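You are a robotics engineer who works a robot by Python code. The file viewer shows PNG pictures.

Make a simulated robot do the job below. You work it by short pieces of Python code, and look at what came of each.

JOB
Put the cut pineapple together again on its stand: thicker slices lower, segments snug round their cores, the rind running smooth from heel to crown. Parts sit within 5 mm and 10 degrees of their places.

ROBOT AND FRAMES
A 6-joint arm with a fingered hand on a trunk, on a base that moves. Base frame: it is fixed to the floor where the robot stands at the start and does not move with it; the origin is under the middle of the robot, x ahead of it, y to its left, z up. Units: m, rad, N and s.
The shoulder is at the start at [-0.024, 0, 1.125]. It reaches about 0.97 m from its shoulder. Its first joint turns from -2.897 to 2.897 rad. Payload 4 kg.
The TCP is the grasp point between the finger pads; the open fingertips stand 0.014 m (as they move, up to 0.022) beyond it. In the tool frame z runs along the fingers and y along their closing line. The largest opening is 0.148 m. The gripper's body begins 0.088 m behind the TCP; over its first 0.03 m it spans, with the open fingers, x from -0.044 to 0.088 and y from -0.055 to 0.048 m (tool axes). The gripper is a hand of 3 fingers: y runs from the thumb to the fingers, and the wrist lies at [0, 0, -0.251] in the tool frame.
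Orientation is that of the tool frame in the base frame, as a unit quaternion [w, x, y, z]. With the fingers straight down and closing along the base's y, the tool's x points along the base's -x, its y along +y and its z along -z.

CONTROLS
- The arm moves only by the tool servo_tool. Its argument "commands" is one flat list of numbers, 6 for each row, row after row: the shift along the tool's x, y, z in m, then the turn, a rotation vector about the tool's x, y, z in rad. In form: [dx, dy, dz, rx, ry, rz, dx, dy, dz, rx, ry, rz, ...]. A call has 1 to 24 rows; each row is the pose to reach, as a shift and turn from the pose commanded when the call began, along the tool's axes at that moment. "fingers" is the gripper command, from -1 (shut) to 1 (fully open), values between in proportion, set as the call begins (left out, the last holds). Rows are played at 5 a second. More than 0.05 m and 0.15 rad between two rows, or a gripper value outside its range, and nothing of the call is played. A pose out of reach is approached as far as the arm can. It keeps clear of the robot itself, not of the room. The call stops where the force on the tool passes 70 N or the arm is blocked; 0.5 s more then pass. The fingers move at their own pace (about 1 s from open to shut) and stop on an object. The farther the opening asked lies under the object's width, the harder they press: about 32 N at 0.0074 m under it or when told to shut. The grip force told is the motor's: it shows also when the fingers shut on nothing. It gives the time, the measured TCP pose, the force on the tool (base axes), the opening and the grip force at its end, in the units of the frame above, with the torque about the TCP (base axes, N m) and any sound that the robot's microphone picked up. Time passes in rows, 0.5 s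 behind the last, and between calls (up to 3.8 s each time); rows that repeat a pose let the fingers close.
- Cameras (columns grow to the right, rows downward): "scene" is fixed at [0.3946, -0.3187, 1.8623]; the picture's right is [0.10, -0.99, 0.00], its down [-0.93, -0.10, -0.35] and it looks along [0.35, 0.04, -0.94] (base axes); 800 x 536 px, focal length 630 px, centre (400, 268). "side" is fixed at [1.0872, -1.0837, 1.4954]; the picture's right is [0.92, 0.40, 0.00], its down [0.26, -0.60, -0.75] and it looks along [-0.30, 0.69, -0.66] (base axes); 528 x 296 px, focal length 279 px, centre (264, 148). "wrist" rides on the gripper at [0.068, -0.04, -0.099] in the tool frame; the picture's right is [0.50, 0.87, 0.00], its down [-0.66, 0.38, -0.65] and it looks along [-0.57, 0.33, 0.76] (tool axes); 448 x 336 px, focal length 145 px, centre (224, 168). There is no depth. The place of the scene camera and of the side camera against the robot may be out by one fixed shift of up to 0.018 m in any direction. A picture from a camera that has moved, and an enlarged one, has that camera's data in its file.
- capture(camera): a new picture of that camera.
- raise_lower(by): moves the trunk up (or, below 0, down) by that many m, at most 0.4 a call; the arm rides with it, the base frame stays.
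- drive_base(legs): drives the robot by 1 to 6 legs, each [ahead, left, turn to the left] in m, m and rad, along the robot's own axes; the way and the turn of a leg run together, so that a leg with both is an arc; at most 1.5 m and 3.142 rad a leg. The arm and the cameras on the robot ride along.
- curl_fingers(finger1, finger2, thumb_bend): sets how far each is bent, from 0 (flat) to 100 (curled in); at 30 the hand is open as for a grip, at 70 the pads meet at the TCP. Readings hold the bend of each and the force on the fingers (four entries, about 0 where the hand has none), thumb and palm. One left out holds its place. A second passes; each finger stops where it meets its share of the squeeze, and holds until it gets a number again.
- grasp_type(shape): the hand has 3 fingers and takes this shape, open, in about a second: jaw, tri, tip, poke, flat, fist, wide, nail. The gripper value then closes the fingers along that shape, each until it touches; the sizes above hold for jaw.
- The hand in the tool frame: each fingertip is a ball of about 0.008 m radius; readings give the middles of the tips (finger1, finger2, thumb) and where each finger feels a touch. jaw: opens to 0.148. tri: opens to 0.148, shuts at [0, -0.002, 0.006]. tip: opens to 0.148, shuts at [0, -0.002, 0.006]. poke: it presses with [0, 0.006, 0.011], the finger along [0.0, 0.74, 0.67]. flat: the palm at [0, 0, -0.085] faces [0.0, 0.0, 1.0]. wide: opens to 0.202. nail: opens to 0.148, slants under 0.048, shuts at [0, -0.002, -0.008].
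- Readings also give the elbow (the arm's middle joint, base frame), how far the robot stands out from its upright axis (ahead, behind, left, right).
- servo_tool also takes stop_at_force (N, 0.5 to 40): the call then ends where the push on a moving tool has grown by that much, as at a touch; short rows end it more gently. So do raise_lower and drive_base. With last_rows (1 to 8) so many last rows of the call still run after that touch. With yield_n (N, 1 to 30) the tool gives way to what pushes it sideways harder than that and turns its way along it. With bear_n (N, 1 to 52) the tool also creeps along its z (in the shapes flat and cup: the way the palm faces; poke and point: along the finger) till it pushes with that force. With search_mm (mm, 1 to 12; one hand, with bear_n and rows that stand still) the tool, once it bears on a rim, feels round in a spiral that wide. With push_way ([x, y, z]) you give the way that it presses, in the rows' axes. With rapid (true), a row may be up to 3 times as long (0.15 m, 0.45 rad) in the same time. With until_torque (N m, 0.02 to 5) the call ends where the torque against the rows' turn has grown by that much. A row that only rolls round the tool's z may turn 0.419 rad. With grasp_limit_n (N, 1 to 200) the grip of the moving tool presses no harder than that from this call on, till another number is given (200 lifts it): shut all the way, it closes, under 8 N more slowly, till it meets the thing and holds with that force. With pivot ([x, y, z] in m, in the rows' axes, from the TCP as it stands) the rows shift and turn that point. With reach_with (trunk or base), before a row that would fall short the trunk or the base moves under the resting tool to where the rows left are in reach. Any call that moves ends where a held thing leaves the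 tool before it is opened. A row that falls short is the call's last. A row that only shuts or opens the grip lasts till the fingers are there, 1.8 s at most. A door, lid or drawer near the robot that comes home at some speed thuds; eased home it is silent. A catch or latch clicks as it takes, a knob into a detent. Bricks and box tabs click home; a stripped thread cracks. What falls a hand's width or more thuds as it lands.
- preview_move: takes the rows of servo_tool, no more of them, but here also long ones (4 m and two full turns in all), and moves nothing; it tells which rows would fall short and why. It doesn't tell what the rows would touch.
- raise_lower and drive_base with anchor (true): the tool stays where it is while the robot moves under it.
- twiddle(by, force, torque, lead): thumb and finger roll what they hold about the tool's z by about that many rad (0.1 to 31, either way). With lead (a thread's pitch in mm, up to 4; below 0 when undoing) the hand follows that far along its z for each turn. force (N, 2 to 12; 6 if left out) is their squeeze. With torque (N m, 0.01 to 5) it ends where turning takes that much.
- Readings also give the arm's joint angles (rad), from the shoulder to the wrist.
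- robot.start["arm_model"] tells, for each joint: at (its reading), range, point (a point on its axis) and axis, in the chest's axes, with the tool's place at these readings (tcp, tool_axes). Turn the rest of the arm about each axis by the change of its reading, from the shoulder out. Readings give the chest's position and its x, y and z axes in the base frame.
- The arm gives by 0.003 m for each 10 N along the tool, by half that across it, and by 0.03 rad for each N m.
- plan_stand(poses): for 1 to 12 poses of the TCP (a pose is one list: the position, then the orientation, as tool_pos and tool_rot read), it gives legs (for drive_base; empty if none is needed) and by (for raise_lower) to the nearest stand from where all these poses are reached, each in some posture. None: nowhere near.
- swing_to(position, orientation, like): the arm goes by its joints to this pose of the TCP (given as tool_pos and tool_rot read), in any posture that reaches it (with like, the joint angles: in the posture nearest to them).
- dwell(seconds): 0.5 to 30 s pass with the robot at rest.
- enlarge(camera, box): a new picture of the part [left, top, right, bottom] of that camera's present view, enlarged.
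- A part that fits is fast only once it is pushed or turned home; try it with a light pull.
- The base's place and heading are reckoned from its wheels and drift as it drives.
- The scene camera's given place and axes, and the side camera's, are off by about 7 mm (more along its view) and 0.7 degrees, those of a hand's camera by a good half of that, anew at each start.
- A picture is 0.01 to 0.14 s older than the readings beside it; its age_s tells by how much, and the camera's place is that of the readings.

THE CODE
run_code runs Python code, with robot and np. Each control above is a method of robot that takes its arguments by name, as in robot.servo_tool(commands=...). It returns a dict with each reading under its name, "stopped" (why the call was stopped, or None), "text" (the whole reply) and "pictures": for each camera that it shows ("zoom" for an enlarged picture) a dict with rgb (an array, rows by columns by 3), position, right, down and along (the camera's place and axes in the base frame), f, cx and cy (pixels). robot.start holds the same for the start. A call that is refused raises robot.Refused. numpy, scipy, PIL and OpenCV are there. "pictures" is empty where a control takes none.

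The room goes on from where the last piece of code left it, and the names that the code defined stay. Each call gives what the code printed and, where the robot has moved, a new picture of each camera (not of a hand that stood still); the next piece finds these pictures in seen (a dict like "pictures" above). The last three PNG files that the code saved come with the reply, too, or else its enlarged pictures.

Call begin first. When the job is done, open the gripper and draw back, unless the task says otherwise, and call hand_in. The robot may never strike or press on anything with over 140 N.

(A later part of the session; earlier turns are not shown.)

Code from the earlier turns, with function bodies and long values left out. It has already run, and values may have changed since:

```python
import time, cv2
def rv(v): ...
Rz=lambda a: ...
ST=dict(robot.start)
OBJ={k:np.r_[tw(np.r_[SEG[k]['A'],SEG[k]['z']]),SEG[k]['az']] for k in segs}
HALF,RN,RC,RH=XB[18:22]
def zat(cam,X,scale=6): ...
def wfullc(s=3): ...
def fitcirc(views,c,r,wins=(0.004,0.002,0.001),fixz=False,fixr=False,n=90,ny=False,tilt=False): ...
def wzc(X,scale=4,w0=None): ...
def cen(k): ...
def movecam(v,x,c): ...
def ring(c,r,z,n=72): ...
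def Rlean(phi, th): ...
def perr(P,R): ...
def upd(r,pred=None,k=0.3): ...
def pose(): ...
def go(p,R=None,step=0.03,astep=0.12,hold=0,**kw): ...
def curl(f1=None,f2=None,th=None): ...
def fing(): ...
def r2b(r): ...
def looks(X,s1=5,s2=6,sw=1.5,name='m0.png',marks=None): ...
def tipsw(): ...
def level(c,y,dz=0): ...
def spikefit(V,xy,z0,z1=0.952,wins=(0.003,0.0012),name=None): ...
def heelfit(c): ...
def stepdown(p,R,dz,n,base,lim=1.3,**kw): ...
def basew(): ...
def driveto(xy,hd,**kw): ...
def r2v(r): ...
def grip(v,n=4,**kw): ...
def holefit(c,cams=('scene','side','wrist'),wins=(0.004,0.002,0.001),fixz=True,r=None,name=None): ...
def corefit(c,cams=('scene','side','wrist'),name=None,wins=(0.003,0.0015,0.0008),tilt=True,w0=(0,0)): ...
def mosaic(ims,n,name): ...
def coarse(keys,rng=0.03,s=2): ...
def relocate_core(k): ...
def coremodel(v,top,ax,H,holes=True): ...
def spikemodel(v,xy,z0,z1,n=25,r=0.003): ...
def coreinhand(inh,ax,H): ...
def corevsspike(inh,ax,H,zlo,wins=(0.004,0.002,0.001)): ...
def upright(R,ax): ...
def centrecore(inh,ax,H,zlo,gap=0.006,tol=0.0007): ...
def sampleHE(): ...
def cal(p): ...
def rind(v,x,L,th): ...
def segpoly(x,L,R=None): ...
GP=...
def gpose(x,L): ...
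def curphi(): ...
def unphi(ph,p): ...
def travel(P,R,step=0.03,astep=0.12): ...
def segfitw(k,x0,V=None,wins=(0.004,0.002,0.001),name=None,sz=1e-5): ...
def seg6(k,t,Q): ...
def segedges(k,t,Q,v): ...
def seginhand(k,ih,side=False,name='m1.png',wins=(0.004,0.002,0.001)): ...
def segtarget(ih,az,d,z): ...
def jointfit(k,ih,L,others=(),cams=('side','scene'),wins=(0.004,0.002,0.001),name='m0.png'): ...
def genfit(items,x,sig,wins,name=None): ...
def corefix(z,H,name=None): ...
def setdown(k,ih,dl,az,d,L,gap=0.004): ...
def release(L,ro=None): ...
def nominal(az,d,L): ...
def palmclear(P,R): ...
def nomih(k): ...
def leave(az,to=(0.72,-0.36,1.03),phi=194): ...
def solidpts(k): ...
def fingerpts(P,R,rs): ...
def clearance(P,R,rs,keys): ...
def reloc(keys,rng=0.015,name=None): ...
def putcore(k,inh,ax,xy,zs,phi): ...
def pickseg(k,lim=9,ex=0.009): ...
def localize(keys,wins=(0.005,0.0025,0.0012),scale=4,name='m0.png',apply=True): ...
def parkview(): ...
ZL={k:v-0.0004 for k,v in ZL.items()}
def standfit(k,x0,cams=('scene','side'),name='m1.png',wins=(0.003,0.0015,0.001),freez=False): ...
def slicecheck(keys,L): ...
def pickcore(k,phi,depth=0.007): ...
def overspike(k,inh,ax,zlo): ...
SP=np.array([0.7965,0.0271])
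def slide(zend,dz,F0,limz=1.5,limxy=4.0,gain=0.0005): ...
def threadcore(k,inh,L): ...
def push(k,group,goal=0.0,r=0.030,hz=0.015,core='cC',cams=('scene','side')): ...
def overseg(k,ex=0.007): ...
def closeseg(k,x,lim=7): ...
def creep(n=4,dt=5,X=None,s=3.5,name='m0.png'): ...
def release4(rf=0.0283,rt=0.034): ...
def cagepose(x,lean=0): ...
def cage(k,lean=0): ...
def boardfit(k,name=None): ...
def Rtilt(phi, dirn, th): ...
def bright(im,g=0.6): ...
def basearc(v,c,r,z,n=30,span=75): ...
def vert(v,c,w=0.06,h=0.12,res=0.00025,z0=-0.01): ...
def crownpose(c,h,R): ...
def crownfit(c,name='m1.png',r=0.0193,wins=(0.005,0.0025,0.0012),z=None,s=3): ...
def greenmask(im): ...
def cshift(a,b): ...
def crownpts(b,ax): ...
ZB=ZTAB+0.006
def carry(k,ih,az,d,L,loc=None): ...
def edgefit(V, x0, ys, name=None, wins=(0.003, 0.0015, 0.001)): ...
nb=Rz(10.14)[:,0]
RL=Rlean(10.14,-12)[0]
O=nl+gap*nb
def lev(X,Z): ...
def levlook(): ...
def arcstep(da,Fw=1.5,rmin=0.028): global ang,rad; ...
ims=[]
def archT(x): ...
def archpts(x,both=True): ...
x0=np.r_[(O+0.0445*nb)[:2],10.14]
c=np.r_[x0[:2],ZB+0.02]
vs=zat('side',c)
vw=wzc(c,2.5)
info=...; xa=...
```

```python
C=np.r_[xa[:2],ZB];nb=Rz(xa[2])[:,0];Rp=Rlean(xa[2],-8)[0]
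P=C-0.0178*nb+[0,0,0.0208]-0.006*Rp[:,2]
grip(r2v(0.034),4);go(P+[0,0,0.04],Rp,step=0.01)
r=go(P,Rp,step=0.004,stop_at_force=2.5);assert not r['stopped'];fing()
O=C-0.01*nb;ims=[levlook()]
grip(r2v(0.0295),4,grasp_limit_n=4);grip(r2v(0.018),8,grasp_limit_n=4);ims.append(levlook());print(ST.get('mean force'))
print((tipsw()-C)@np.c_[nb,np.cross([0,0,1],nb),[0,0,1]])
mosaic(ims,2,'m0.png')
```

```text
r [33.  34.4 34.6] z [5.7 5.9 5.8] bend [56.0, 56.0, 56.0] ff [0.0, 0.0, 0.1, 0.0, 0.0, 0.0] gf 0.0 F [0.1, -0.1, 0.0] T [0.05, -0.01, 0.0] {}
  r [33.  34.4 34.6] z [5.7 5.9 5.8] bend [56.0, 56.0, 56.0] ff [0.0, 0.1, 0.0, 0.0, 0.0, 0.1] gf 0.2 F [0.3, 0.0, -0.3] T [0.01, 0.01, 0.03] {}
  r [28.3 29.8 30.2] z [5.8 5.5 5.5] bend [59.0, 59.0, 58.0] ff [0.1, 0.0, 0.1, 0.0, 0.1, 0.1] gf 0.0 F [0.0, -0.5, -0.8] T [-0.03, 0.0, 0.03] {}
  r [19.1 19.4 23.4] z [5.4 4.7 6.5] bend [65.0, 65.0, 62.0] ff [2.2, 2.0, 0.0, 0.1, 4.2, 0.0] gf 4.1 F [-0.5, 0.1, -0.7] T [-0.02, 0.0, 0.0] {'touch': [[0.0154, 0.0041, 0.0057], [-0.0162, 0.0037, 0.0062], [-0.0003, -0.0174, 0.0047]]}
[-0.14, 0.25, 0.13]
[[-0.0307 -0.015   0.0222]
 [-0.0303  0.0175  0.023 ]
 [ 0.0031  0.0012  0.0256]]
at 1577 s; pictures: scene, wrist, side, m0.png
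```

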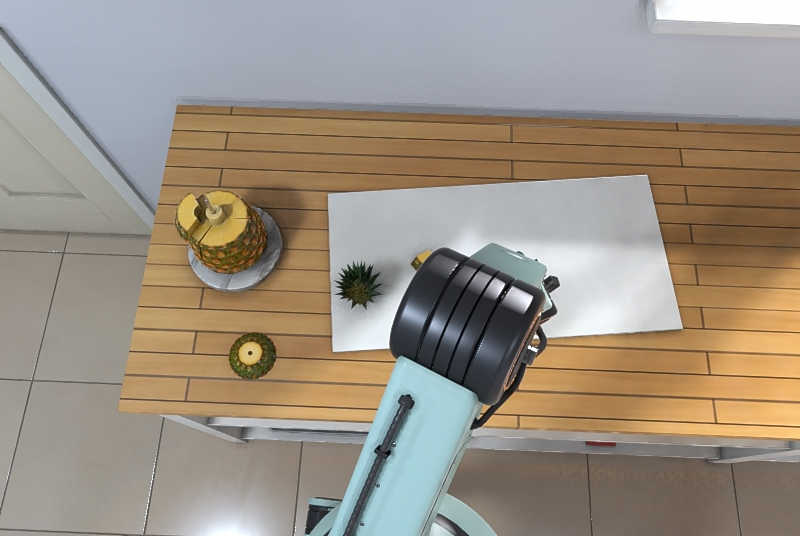

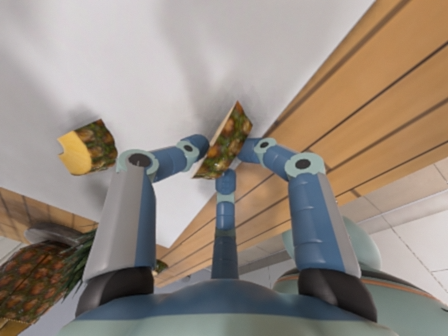

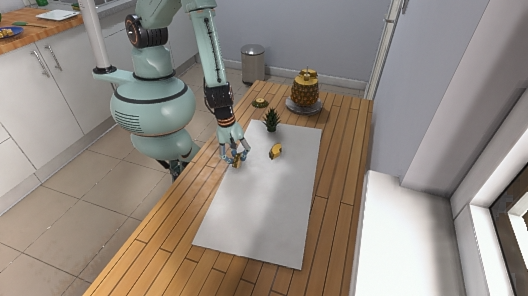

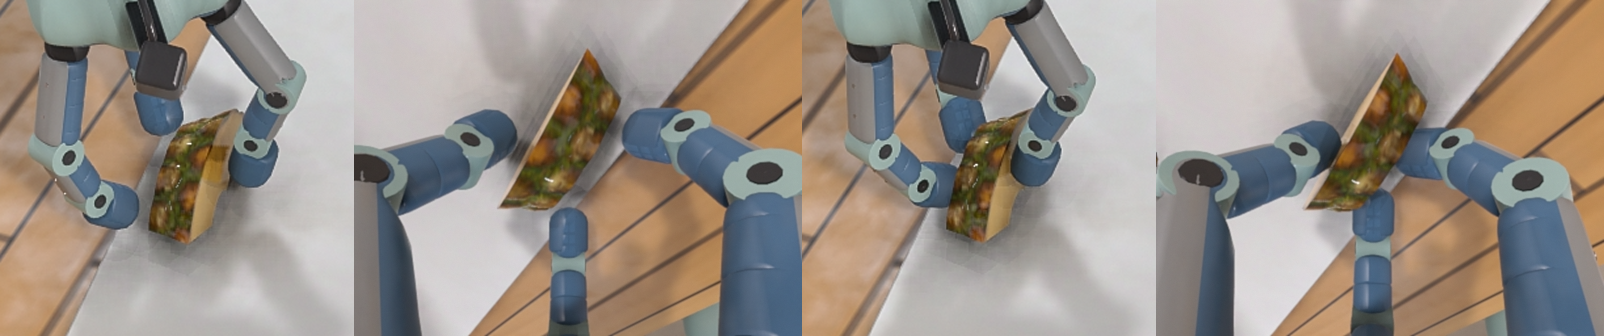

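```python
p0,R0=pose();Cp=C-0.0025*nb;axis=np.cross([0,0,1.],nb);ims=[]
for a in(10,20,30,38):
    Q=rv(axis*np.radians(a));r=go(Cp+Q@(p0-Cp)+[0,0,0.0003],Q@R0,step=0.003,astep=0.04,hold=3,stop_at_force=4);print(a,r.get('mean force'),r['finger forces']);ims.append(levlook())
    assert not r['stopped']
print((tipsw()-C)@np.c_[nb,np.cross([0,0,1],nb),[0,0,1]])
mosaic(ims,2,'m0.png')
```

```text
10 [-0.09, -0.4, 0.04] [2.2, 1.9, 0.0, 0.0, 4.4, 0.0]
20 [-0.02, -0.25, 0.18] [2.2, 2.1, 0.1, 0.0, 4.4, 0.0]
30 [-0.17, -0.27, -0.28] [2.2, 2.1, 0.0, 0.0, 4.5, 0.0]
38 [0.39, 0.11, -0.28] [2.0, 2.1, 0.0, 0.0, 4.6, 0.0]
[[-0.0105 -0.0138  0.0358]
 [-0.011   0.0158  0.0348]
 [ 0.0181  0.001   0.0166]]
at 1584 s; pictures: scene, wrist, side, m0.png
```

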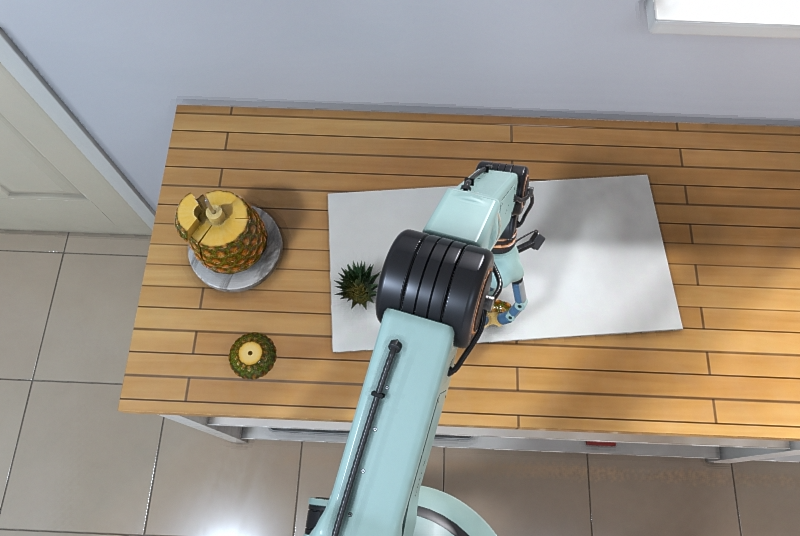

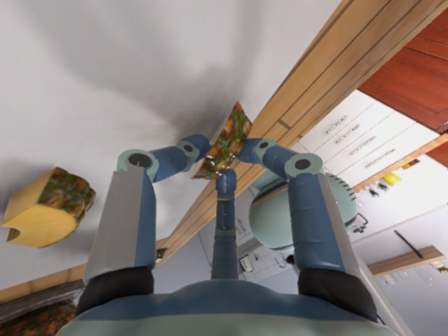

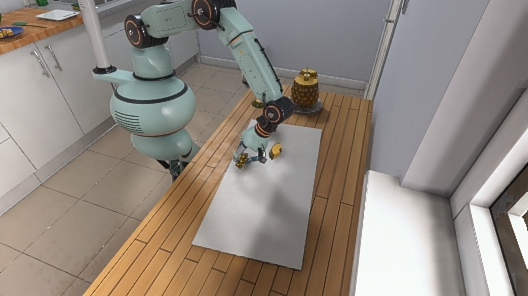

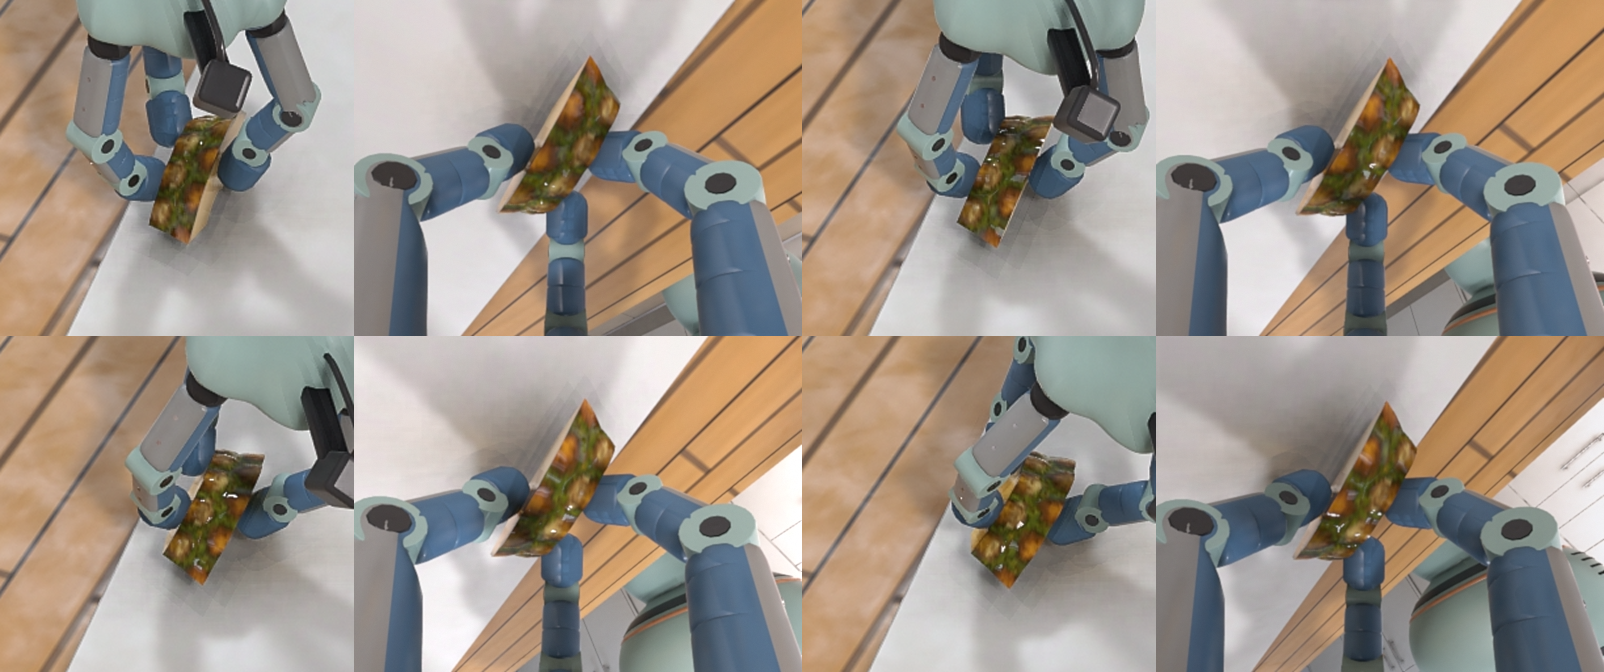

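```python
ims=[];grip(r2v(0.029),5);ims.append(levlook())
p,R=pose()
for i,r_ in enumerate((0.037,0.045,0.053,0.061)):
    p=p+[0,0,0.0041];go(p,R,step=0.002);r=grip(r2v(r_),4);ims.append(levlook());assert r['finger forces'][4]<1.5
go(p+0.015*nb,R,step=0.003,stop_at_force=3);ims.append(levlook())
print((tipsw()-C)@np.c_[nb,np.cross([0,0,1],nb),[0,0,1]])
mosaic(ims,2,'m0.png')
```

```text
r [29.1 29.4 29.9] z [5.6 6.1 5.8] bend [59.0, 59.0, 58.0] ff [0.0, 0.1, 0.0, 0.0, 0.1, 0.0] gf 0.1 F [0.0, -0.2, 0.0] T [-0.01, 0.03, 0.01] {}
  r [37.  37.4 36.7] z [6.2 5.9 6.1] bend [54.0, 55.0, 54.0] ff [0.1, 0.0, 0.0, 0.0, 0.1, 0.0] gf 0.1 F [0.5, 0.1, -0.8] T [0.0, -0.01, 0.03] {}
  r [45.4 43.5 44.7] z [5.7 6.2 5.6] bend [50.0, 50.0, 50.0] ff [0.0, 0.1, 0.0, 0.1, 0.1, 0.0] gf 0.1 F [-0.2, -0.1, -0.1] T [0.0, 0.03, 0.01] {}
  r [53.3 52.9 53.8] z [5.5 5.2 6.2] bend [46.0, 46.0, 46.0] ff [0.1, 0.0, 0.1, 0.1, 0.2, 0.1] gf 0.1 F [-0.6, -0.1, -0.4] T [0.0, -0.01, 0.0] {}
  r [60.3 60.3 60.8] z [6.1 5.9 5.8] bend [42.0, 42.0, 43.0] ff [0.0, 0.0, 0.0, 0.0, 0.1, 0.1] gf 0.1 F [0.0, 0.0, -0.2] T [-0.01, -0.01, -0.04] {}
[[-0.0123 -0.0516  0.0616]
 [-0.0131  0.0527  0.0602]
 [ 0.0657 -0.0004  0.0146]]
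at 1597 s; pictures: scene, wrist, side, m0.png
```

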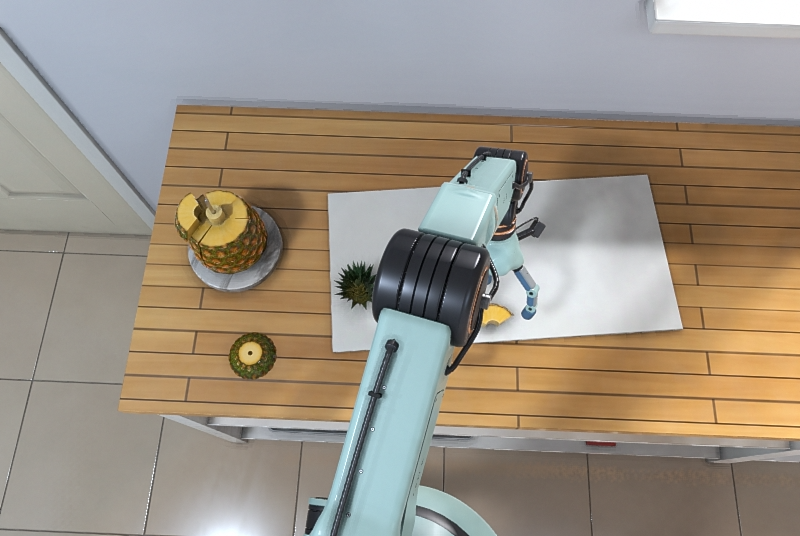

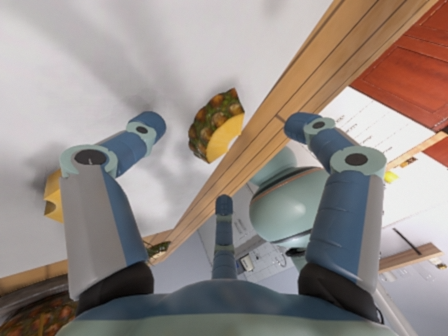

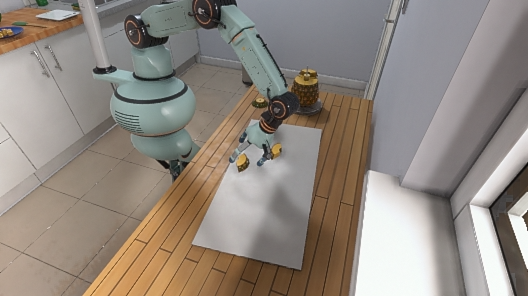

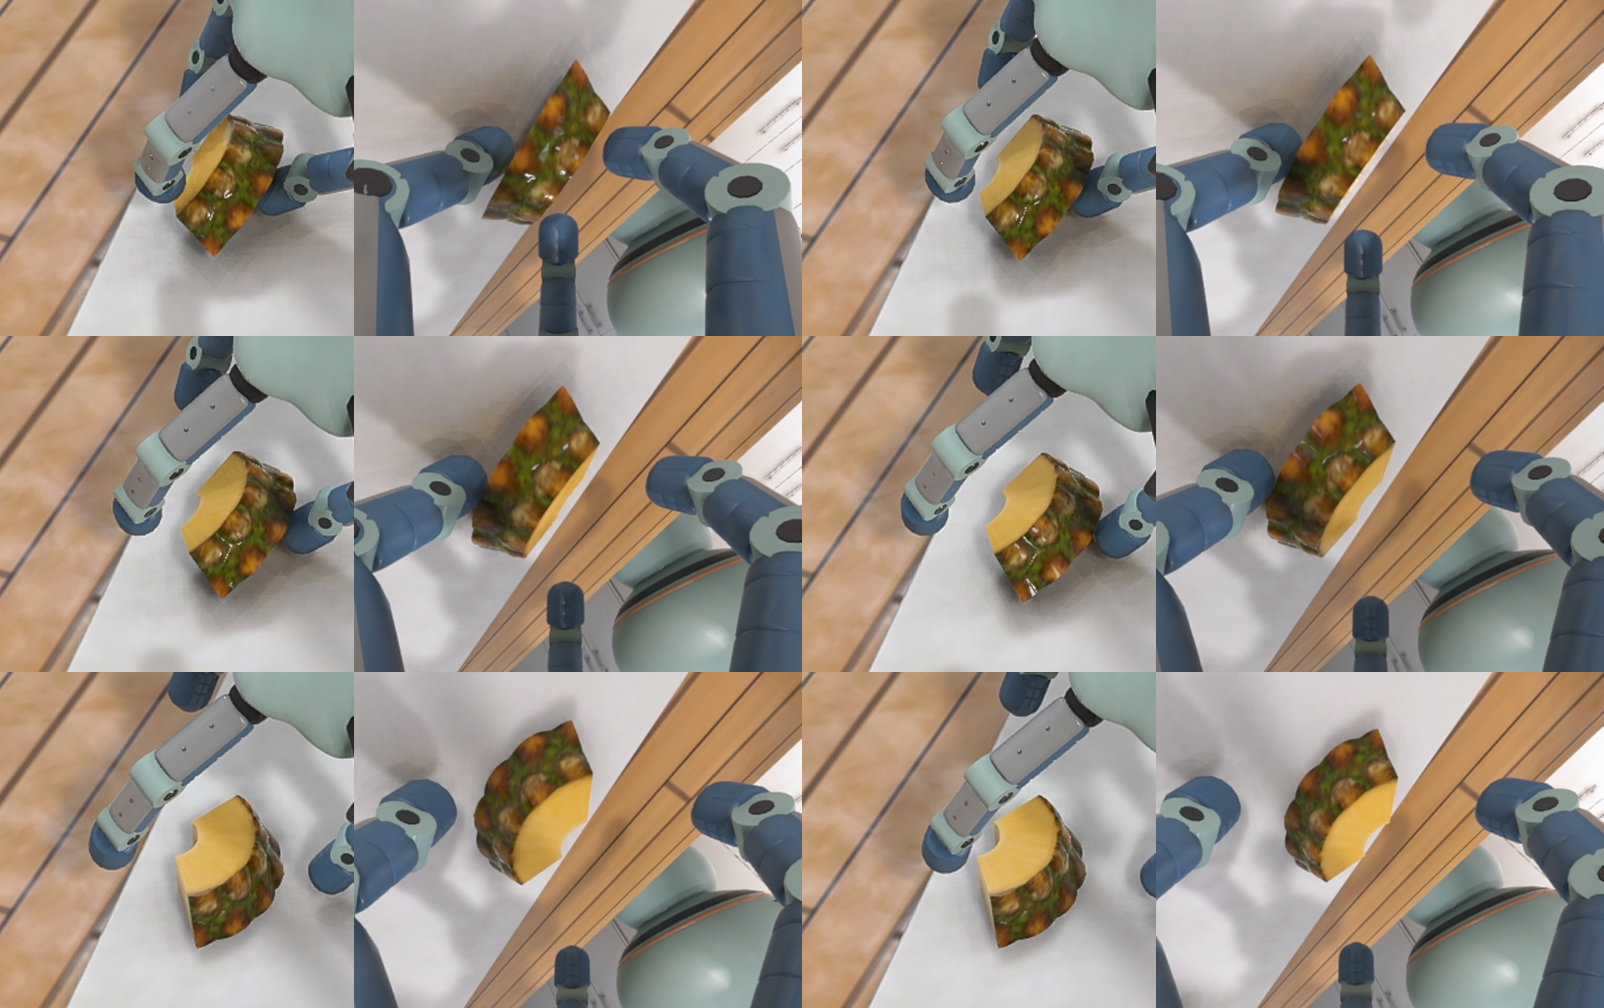

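```python
go(pose()[0]+[0,0,0.06],step=0.012)
x0=np.r_[(C-0.0145*nb)[:2],ZB+0.0225,10.2];OBJ['f']=x0
travel(np.r_[x0[:2]+0.022*nb[:2],0.86],Rlean(10.2,-11)[0]);grip(r2v(0.036),5,grasp_limit_n=10)
x=segfitw('f',x0,wins=(0.009,0.005,0.003,0.0015,0.001),name='m1.png');OBJ['f']=x
GP[4]=dict(a=0.0228,lean=-11,dep=0.0072,r=0.0290)
xf=overseg('f')
def touchdown(n=8):
    p,R=pose();r=upd(robot.dwell(seconds=1.5),k=0);F0=np.array(r['mean force'])
    for i in range(1,n+1):
        r=go(p-[0,0,0.0006*i],R,step=0.002,hold=6);dF=np.array(r['mean force'])-F0;print(i,np.round(dF,1),r['finger forces'][:2],np.round((tipsw()[:,2]-ZB)*1000,1))
        if dF[2]>0.7:return True
    return False
print(touchdown())
```

```text
r [35.6 35.7 35.7] z [5.8 6.2 5.9] bend [55.0, 55.0, 55.0] ff [0.1, 0.1, 0.0, 0.1, 0.0, 0.0] gf 0.1 F [0.1, 0.2, -0.4] T [0.03, 0.01, 0.0] {}
f [ 0.6894 -0.4537  0.7897  9.3347] moved [-8.5 -3.  -0.  -0.9] n [35] med 0.06 inl 1.00
  r [35.6 35.7 35.7] z [5.8 6.2 5.9] bend [55.0, 55.0, 55.0] ff [0.1, 0.0, 0.1, 0.0, 0.0, 0.0] gf 0.0 F [0.4, -0.1, -0.5] T [0.0, -0.01, 0.04] {}
f [ 0.6904 -0.4529  0.7897  9.3109] moved [ 1.   0.8 -0.  -0. ] n [36] med 0.13 inl 1.00
f [ 0.6907 -0.4533  0.7897  8.9672] moved [ 0.3 -0.4 -0.  -0.3] n [36] med 0.19 inl 1.00
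  r [35.6 35.7 35.7] z [5.8 6.2 5.9] bend [55.0, 55.0, 55.0] ff [0.0, 0.0, 0.0, 0.0, 0.0, 0.0] gf 0.1 F [-0.1, 0.1, 0.1] T [0.02, -0.01, -0.01] {}
[0.09, 0.18, -0.03]
f [ 0.6901 -0.4533  0.7897  9.0601] moved [-0.6 -0.  -0.   0.1] n [25] med 0.09 inl 1.00
err (array([0.6, 0.3, 0.1]), array([ 0.25,  0.28, -0.16]))
1 [0.  0.1 0. ] [0.0, 0.0] [11.4 11.3 21.4]
2 [ 0.4  0.  -0.2] [0.1, 0.0] [10.9 10.8 21. ]
3 [ 0.4  0.1 -0. ] [0.1, 0.1] [10.6 10.4 20.6]
4 [ 0.2 -0.2 -0.4] [0.0, 0.0] [ 9.7  9.5 19.7]
5 [0.2 0.  0.2] [0.0, 0.1] [ 9.   8.9 19. ]
6 [0.2 0.2 0.3] [0.1, 0.1] [ 8.5  8.2 18.4]
7 [ 0.4 -0.1  0.2] [0.0, 0.2] [ 8.4  8.3 18.4]
8 [0.2 0.2 5.9] [3.0, 3.5] [ 8.   7.9 17.8]
True
at 1623 s; pictures: scene, wrist, side, m1.png, m2.png
```

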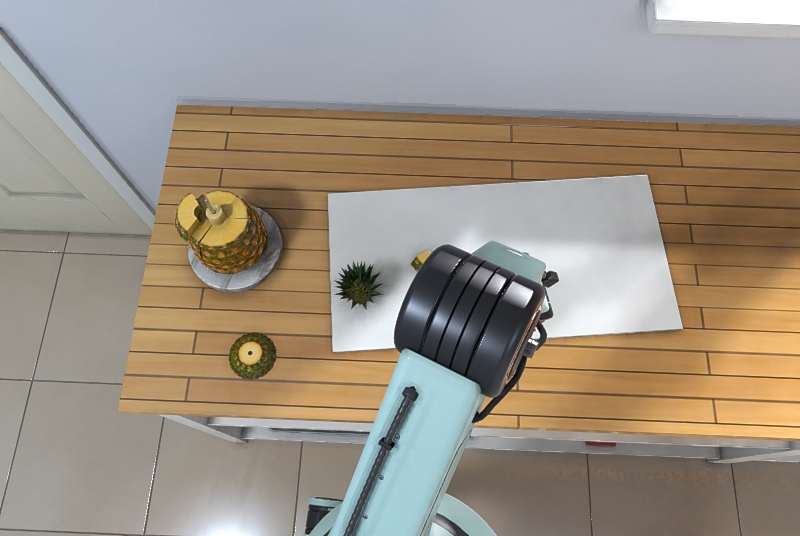

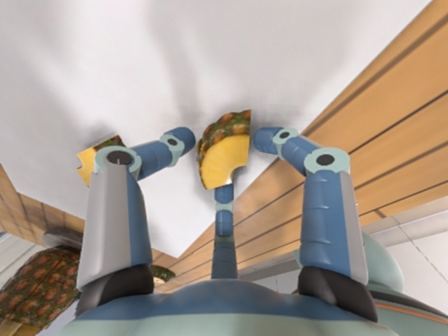

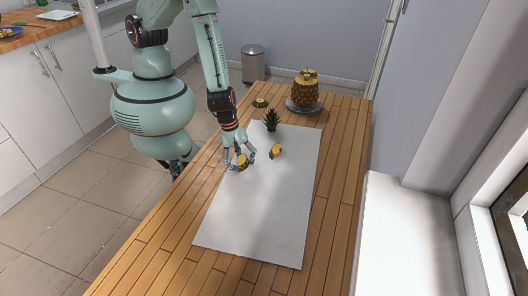

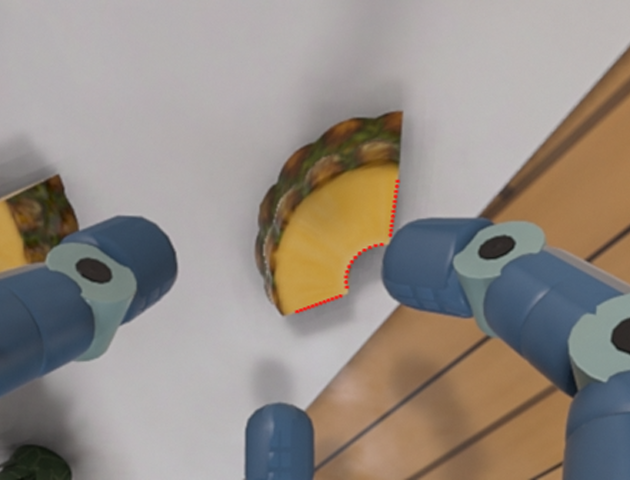

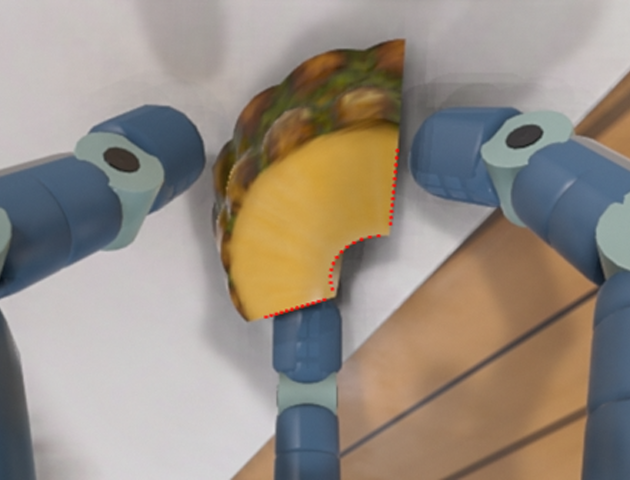

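```python
p,R=pose();go(p+[0,0,0.0012],R,step=0.002)
GP[4]=dict(a=0.0232,lean=-12.5,dep=0.0098,r=0.0292)
P,R=gpose(xf,4);go(P,R,step=0.002,hold=4);print(np.round((tipsw()[:,2]-ZB)*1000,1),ST.get('mean force'),ST['finger forces'])
ih=closeseg('f',xf,6.5)
go(pose()[0]+[0,0,0.005],step=0.002,hold=3);fing()
p,R=pose();W0=wzc(p,3.5)['rgb'];mosaic([W0],1,'m0.png')
```

```text
[ 8.5  8.7 20.5] [0.27, 0.52, 3.1] [2.9, 0.3, 0.0, 0.0, 0.1, 0.0]
  r [28.3 27.8 27.4] z [5.2 5.5 6.3] bend [59.0, 60.0, 59.0] ff [4.6, 4.7, 0.0, 0.1, 5.5, 0.1] gf 6.2 F [0.5, 1.0, 0.7] T [0.0, 0.0, -0.01] {'touch': [[0.0211, 0.0093, 0.0065], [-0.0216, 0.0087, 0.0061], [0.0015, -0.0217, 0.006]]}
[-0.09, -0.05, 0.91]
  r [28.3 27.8 27.4] z [5.2 5.5 6.3] bend [59.0, 60.0, 59.0] ff [4.5, 4.6, 0.1, 0.1, 6.1, 0.0] gf 6.6 F [-0.3, 0.3, -1.1] T [0.01, 0.02, -0.02] {'touch': [[0.0223, 0.0095, 0.0063], [-0.021, 0.0096, 0.0056], [0.0008, -0.0216, 0.0069]]}
[-0.14, -0.18, -0.13]
inhand shift mm [ 2.  -0.2  1.1] rot deg [ 0.4 -2.1 -0.6] normal [-0.0366 -0.0063  0.9993] n [37] med 0.18 inl 0.89
  r [29.1 27.8 27.4] z [4.2 5.5 6.3] bend [59.0, 60.0, 59.0] ff [4.5, 4.6, 0.0, 0.0, 6.3, 0.0] gf 6.1 F [0.4, 0.1, -1.0] T [0.03, 0.01, 0.0] {'touch': [[0.022, 0.0089, 0.0059], [-0.0209, 0.009, 0.0061], [0.0011, -0.0218, 0.007]]}
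at 1631 s; pictures: scene, wrist, side, m1.png, m0.png
```

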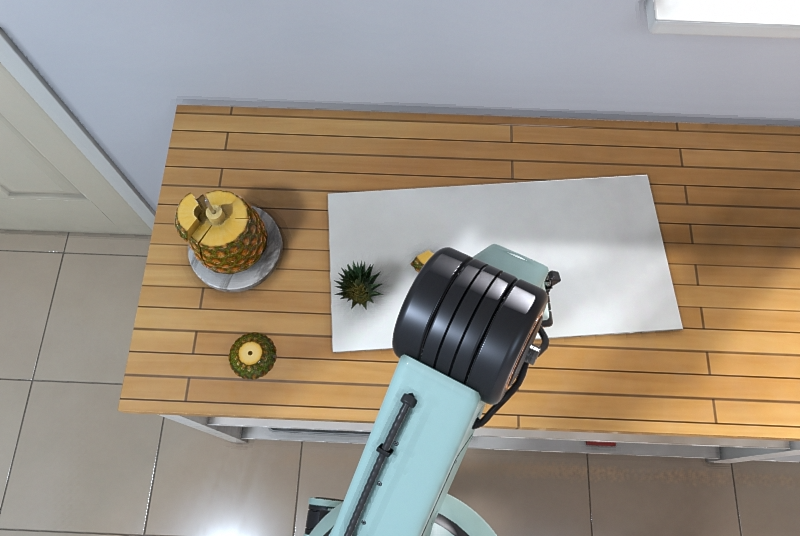

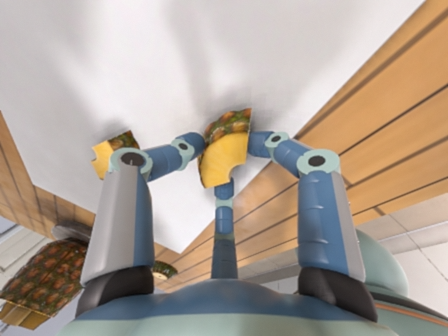

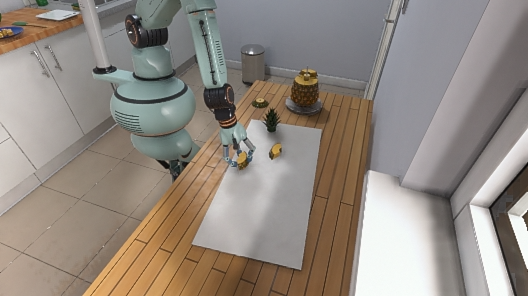

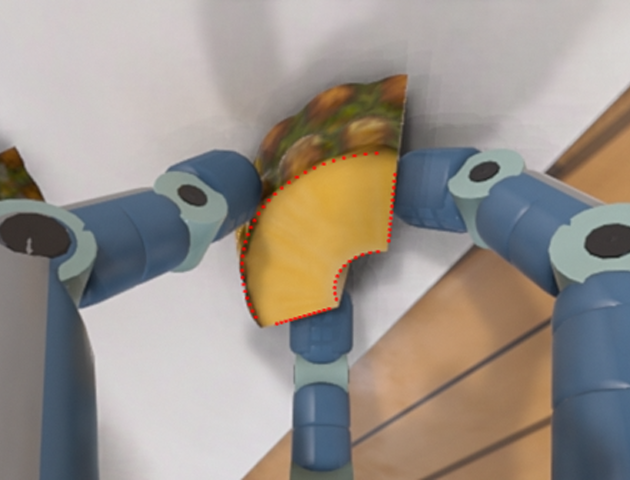

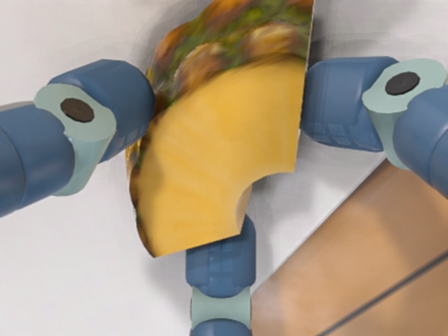

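```python
p,R=pose();z=p[2];ims=[W0]
def snap():
    upd(robot.dwell(seconds=0.5),k=0.1);fing();ims.append(wzc(pose()[0],3.5)['rgb'])
travel([0.77,-0.53,z],R,step=0.02,astep=0.1);snap()
travel([0.77,-0.53,z],Rlean(150,-12.5)[0],step=0.02,astep=0.1);snap()
travel([0.77,-0.53,z],Rlean(290,-12.5)[0],step=0.02,astep=0.1);snap()
for q in([0.77,-0.62,z],[0.77,-0.46,z],[0.77,-0.53,z+0.02]):
    r=go(q,step=0.02);assert not r['stopped']
snap();ims.append(np.dstack([cv2.cvtColor(ims[i],cv2.COLOR_RGB2GRAY) for i in(0,-1,-1)]))
mosaic(ims,3,'m0.png')
```

```text
r [29.1 27.5 27.4] z [4.2 5.9 6.3] bend [59.0, 59.0, 59.0] ff [4.5, 4.4, 0.0, 0.1, 6.5, 0.0] gf 6.6 F [-0.8, 0.6, -0.5] T [0.01, -0.02, 0.01] {'touch': [[0.0222, 0.0096, 0.0068], [-0.0213, 0.0086, 0.0077], [0.0011, -0.0223, 0.0072]]}
  r [27.5 27.2 28.1] z [5.  5.7 6.4] bend [59.0, 60.0, 59.0] ff [4.3, 4.6, 0.0, 0.0, 6.7, 0.0] gf 6.4 F [-0.8, 0.3, 0.2] T [0.02, -0.01, 0.0] {'touch': [[0.0211, 0.009, 0.0072], [-0.021, 0.0084, 0.0071], [0.0007, -0.0221, 0.0072]]}
  r [27.5 26.4 28.1] z [5.3 4.5 6.4] bend [60.0, 60.0, 59.0] ff [4.8, 4.4, 0.1, 0.0, 7.1, 0.0] gf 6.6 F [0.7, 0.5, 0.1] T [0.0, 0.0, -0.02] {'touch': [[0.0213, 0.009, 0.0061], [-0.0211, 0.0081, 0.0061], [0.0007, -0.0222, 0.0069]]}
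  r [27.5 27.  28.1] z [5.3 5.8 6.4] bend [59.0, 60.0, 59.0] ff [4.2, 3.9, 0.0, 0.1, 6.7, 0.1] gf 6.5 F [-0.5, -0.2, -0.6] T [0.0, 0.01, -0.01] {'touch': [[0.0207, 0.0071, 0.0062], [-0.0215, 0.0079, 0.0073], [0.0004, -0.0221, 0.0071]]}
at 1651 s; pictures: scene, wrist, side, m0.png
```

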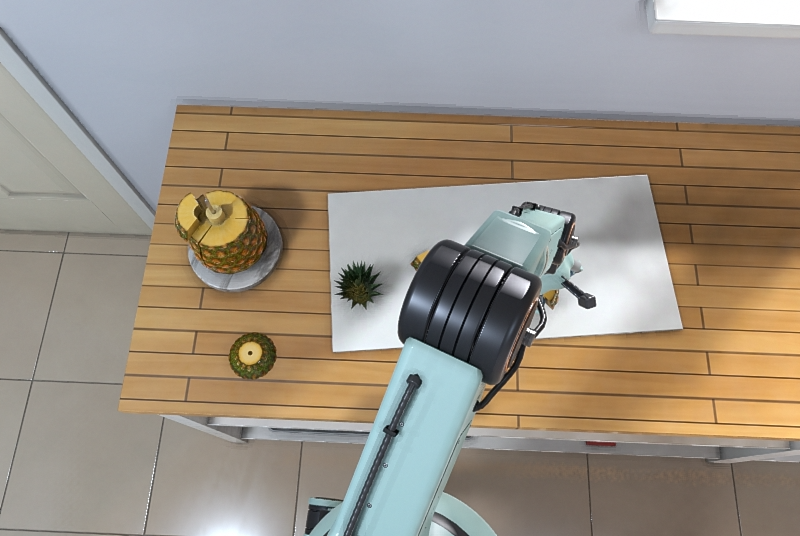

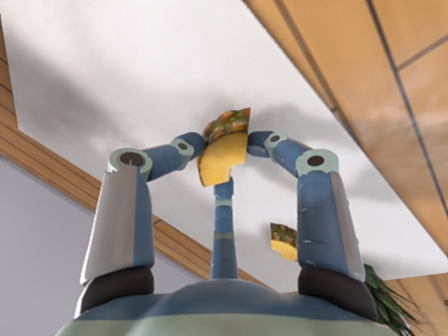

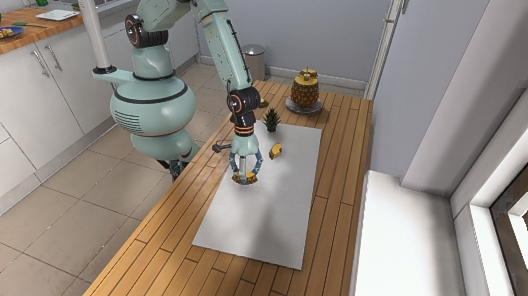

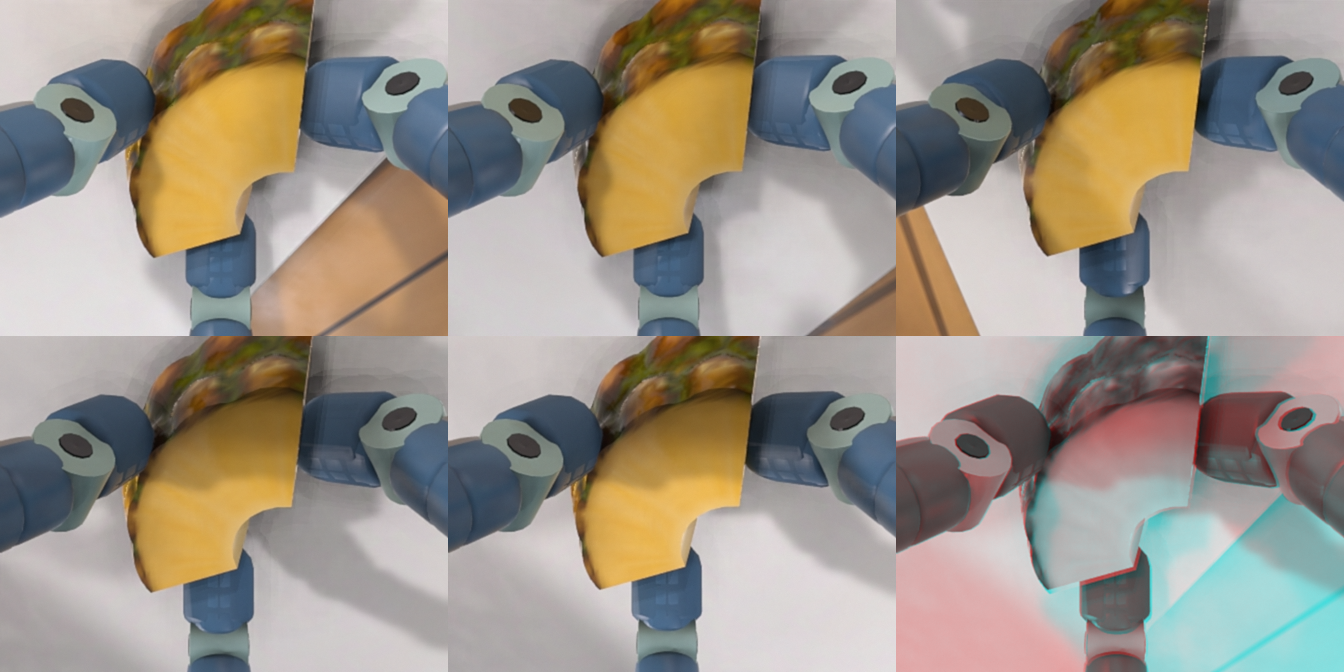

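```python
def carry4(k,ih,az,d,L,via,loc=None):
    P,R=segtarget(ih,az,d+0.008,ZL[L]+0.012)
    for q,Q in via:
        travel(q,R if Q is None else Q,step=0.012,astep=0.06);fing()
    s=spikefit([zat('scene',np.r_[SP,0.90]),zat('side',np.r_[SP,0.90])],SP,max(0.88,ZL[L]+0.005));assert np.linalg.norm(s-SP)<0.002
    u=Rz(az)[:,0]
    travel(P+0.03*u+[0,0,0.04],R,step=0.01,astep=0.06);fing()
    r=go(P+[0,0,0.03],R,step=0.006,stop_at_force=3);assert not ST['stopped']
    if loc:localize(loc,wins=(0.006,0.003,0.0015,0.001),scale=3,name='m2.png',rw=1e5)
    go(P,R,step=0.004,stop_at_force=3);fing();assert not ST['stopped']
    return jointfit(k,ih,L)
Rm=Rlean(305,-12.5)[0]
ih,dl=carry4('f',ih,336.5,0.0185,4,[([0.88,-0.42,0.85],Rlean(295,-12.5)[0]),([0.90,-0.17,0.86],Rm),([0.90,-0.13,0.975],None)],loc=['e','cA'])
P,R=segtarget(ih,336.5,0.0185,ZL[4]);print(clearance(P,R,[0.0272]*3,['e']),clearance(P,R,[0.0295]*3,['e']),[round((f[0,2]-ZL[3])*1000,1) for f in fingerpts(P,R,[0.0275]*3)])
```

```text
r [27.6 27.  28.1] z [4.5 5.8 6.4] bend [59.0, 60.0, 59.0] ff [4.3, 4.4, 0.1, 0.0, 7.1, 0.0] gf 6.4 F [1.3, -0.1, -0.4] T [0.03, 0.03, -0.01] {'touch': [[0.0216, 0.0083, 0.0059], [-0.0214, 0.0077, 0.0067], [0.0014, -0.0228, 0.0064]]}
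  r [27.6 27.  28.1] z [4.5 5.9 6.4] bend [59.0, 60.0, 59.0] ff [4.2, 4.4, 0.0, 0.0, 7.0, 0.1] gf 6.7 F [-1.2, -0.5, 0.2] T [0.02, 0.01, -0.02] {'touch': [[0.0224, 0.0077, 0.0058], [-0.0206, 0.0082, 0.0067], [0.0005, -0.0233, 0.0067]]}
  r [27.6 27.  28.1] z [4.5 5.9 6.4] bend [59.0, 60.0, 59.0] ff [4.2, 4.3, 0.0, 0.0, 7.0, 0.0] gf 6.8 F [0.5, 0.5, -0.3] T [0.02, 0.0, 0.0] {'touch': [[0.0223, 0.0086, 0.0064], [-0.0215, 0.0083, 0.0065], [0.0008, -0.0232, 0.0067]]}
spike [0.7721 0.1204 0.003 ] [0, 43] med 0.65
Traceback (most recent call last):
  File "code176", line 13, in <module>
    ih,dl=carry4('f',ih,336.5,0.0185,4,[([0.88,-0.42,0.85],Rlean(295,-12.5)[0]),([0.90,-0.17,0.86],Rm),([0.90,-0.13,0.975],None)],loc=['e','cA'])
          ~~~~~~^^^^^^^^^^^^^^^^^^^^^^^^^^^^^^^^^^^^^^^^^^^^^^^^^^^^^^^^^^^^^^^^^^^^^^^^^^^^^^^^^^^^^^^^^^^^^^^^^^^^^^^^^^^^^^^^^^^^^^^^^^^^^^^^^
  File "code176", line 5, in carry4
    s=spikefit([zat('scene',np.r_[SP,0.90]),zat('side',np.r_[SP,0.90])],SP,max(0.88,ZL[L]+0.005));assert np.linalg.norm(s-SP)<0.002
                                                                                                         ^^^^^^^^^^^^^^^^^^^^^^^^^^
AssertionError
at 1662 s; pictures: scene, wrist, side, 2544_zoom.png, 2545_zoom.png
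```

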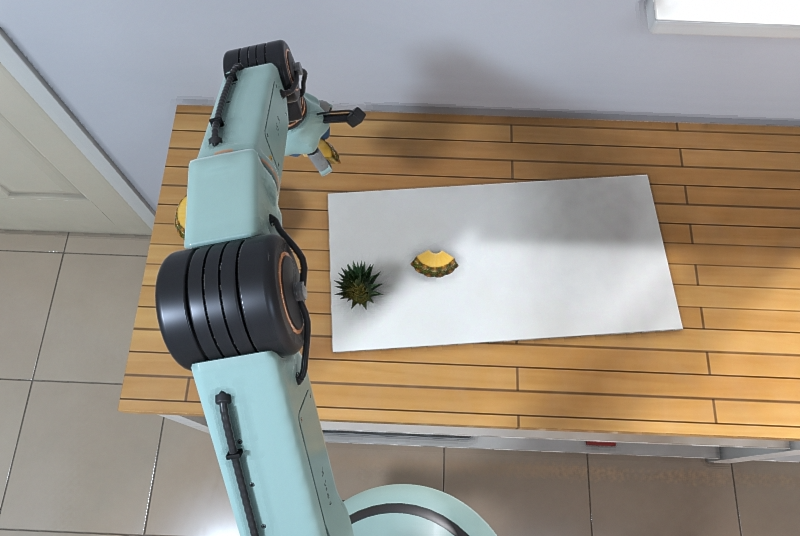

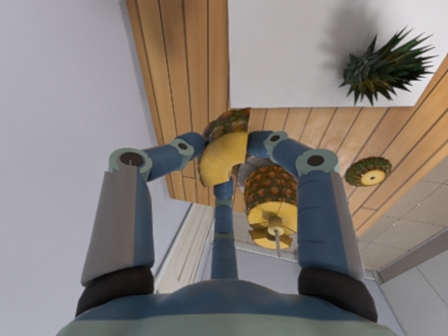

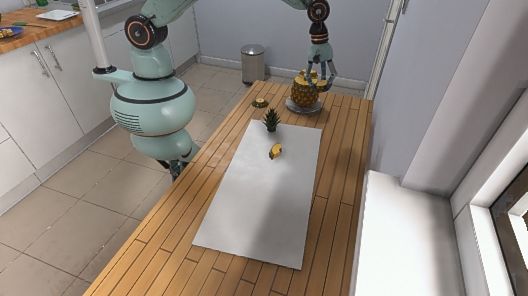

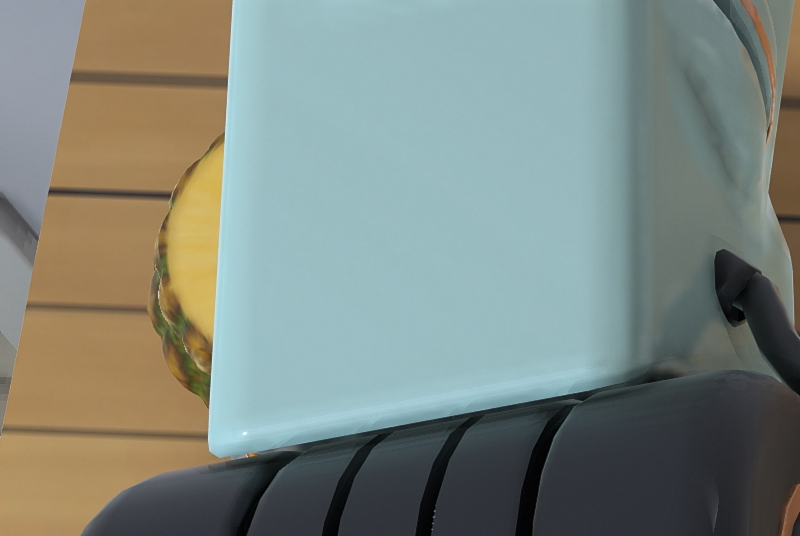

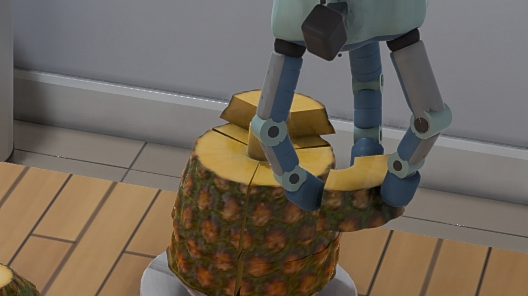

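```python
import inspect
print(pose()); print(ih)
```

```text
(array([ 0.899 , -0.1298,  0.9765]), array([[-0.4011, -0.8932,  0.2033],
       [-0.916 ,  0.3918, -0.0859],
       [-0.003 , -0.2206, -0.9754]]))
(array([ 0.    ,  0.0204, -0.009 ]), array([[-0.0041, -1.    , -0.0024],
       [-0.9748,  0.0045, -0.2229],
       [ 0.2229,  0.0014, -0.9748]]))
at 1662 s; pictures: none, as the robot has not moved
```

```python
fing()
P,R=segtarget(ih,336.5,0.0185+0.008,ZL[4]+0.012); u=Rz(336.5)[:,0]
print(P,pose()[0])
travel(P+0.03*u+[0,0,0.04],R,step=0.01,astep=0.06);fing()
go(P+[0,0,0.03],R,step=0.006,stop_at_force=3);assert not ST['stopped']
localize(['e','cA'],wins=(0.006,0.003,0.0015,0.001),scale=3,name='m2.png',rw=1e5)
go(P,R,step=0.004,stop_at_force=3);fing();assert not ST['stopped']
ih,dl=jointfit('f',ih,4)
```

```text
r [27.6 27.  28.1] z [4.5 5.9 6.4] bend [59.0, 60.0, 59.0] ff [4.2, 4.3, 0.0, 0.0, 7.0, 0.0] gf 6.8 F [0.5, 0.5, -0.3] T [0.02, 0.0, 0.0] {'touch': [[0.0223, 0.0086, 0.0064], [-0.0215, 0.0083, 0.0065], [0.0008, -0.0232, 0.0067]]}
[0.8409 0.0078 0.9263] [ 0.899  -0.1298  0.9765]
  r [27.6 27.  28.1] z [4.5 5.9 6.4] bend [59.0, 60.0, 59.0] ff [4.2, 4.3, 0.0, 0.1, 7.0, 0.0] gf 6.9 F [-0.1, 0.7, -0.5] T [-0.02, 0.0, -0.04] {'touch': [[0.0219, 0.0083, 0.0058], [-0.0209, 0.0087, 0.0073], [0.0007, -0.0225, 0.007]]}
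loc [ 0.0005 -0.     -0.      0.    ] {'e': 33, 'cA': 33} med 0.22 inl 0.98
  r [27.6 27.  28.1] z [4.5 5.9 6.4] bend [59.0, 60.0, 59.0] ff [4.1, 4.3, 0.0, 0.0, 6.9, 0.0] gf 6.3 F [0.1, -0.5, 0.3] T [0.04, -0.02, 0.01] {'touch': [[0.0216, 0.0082, 0.0064], [-0.0209, 0.0075, 0.0071], [0.0016, -0.0232, 0.0067]]}
shift [ 2.1 -2.5  0.9] [ 0.6 -0.3 -1.4] delta [-0.4  1.7 -0.5  0.1] n [43, 36, 32, 38, 24] med 0.40 inl 0.91
  az 335.1 out 29.1 lat 1.9 gap 12.9 normal [-0.0051 -0.0102  0.9999] hand z [ 0.2041 -0.0875 -0.975 ]
at 1668 s; pictures: scene, wrist, side, m2.png, m0.png
```

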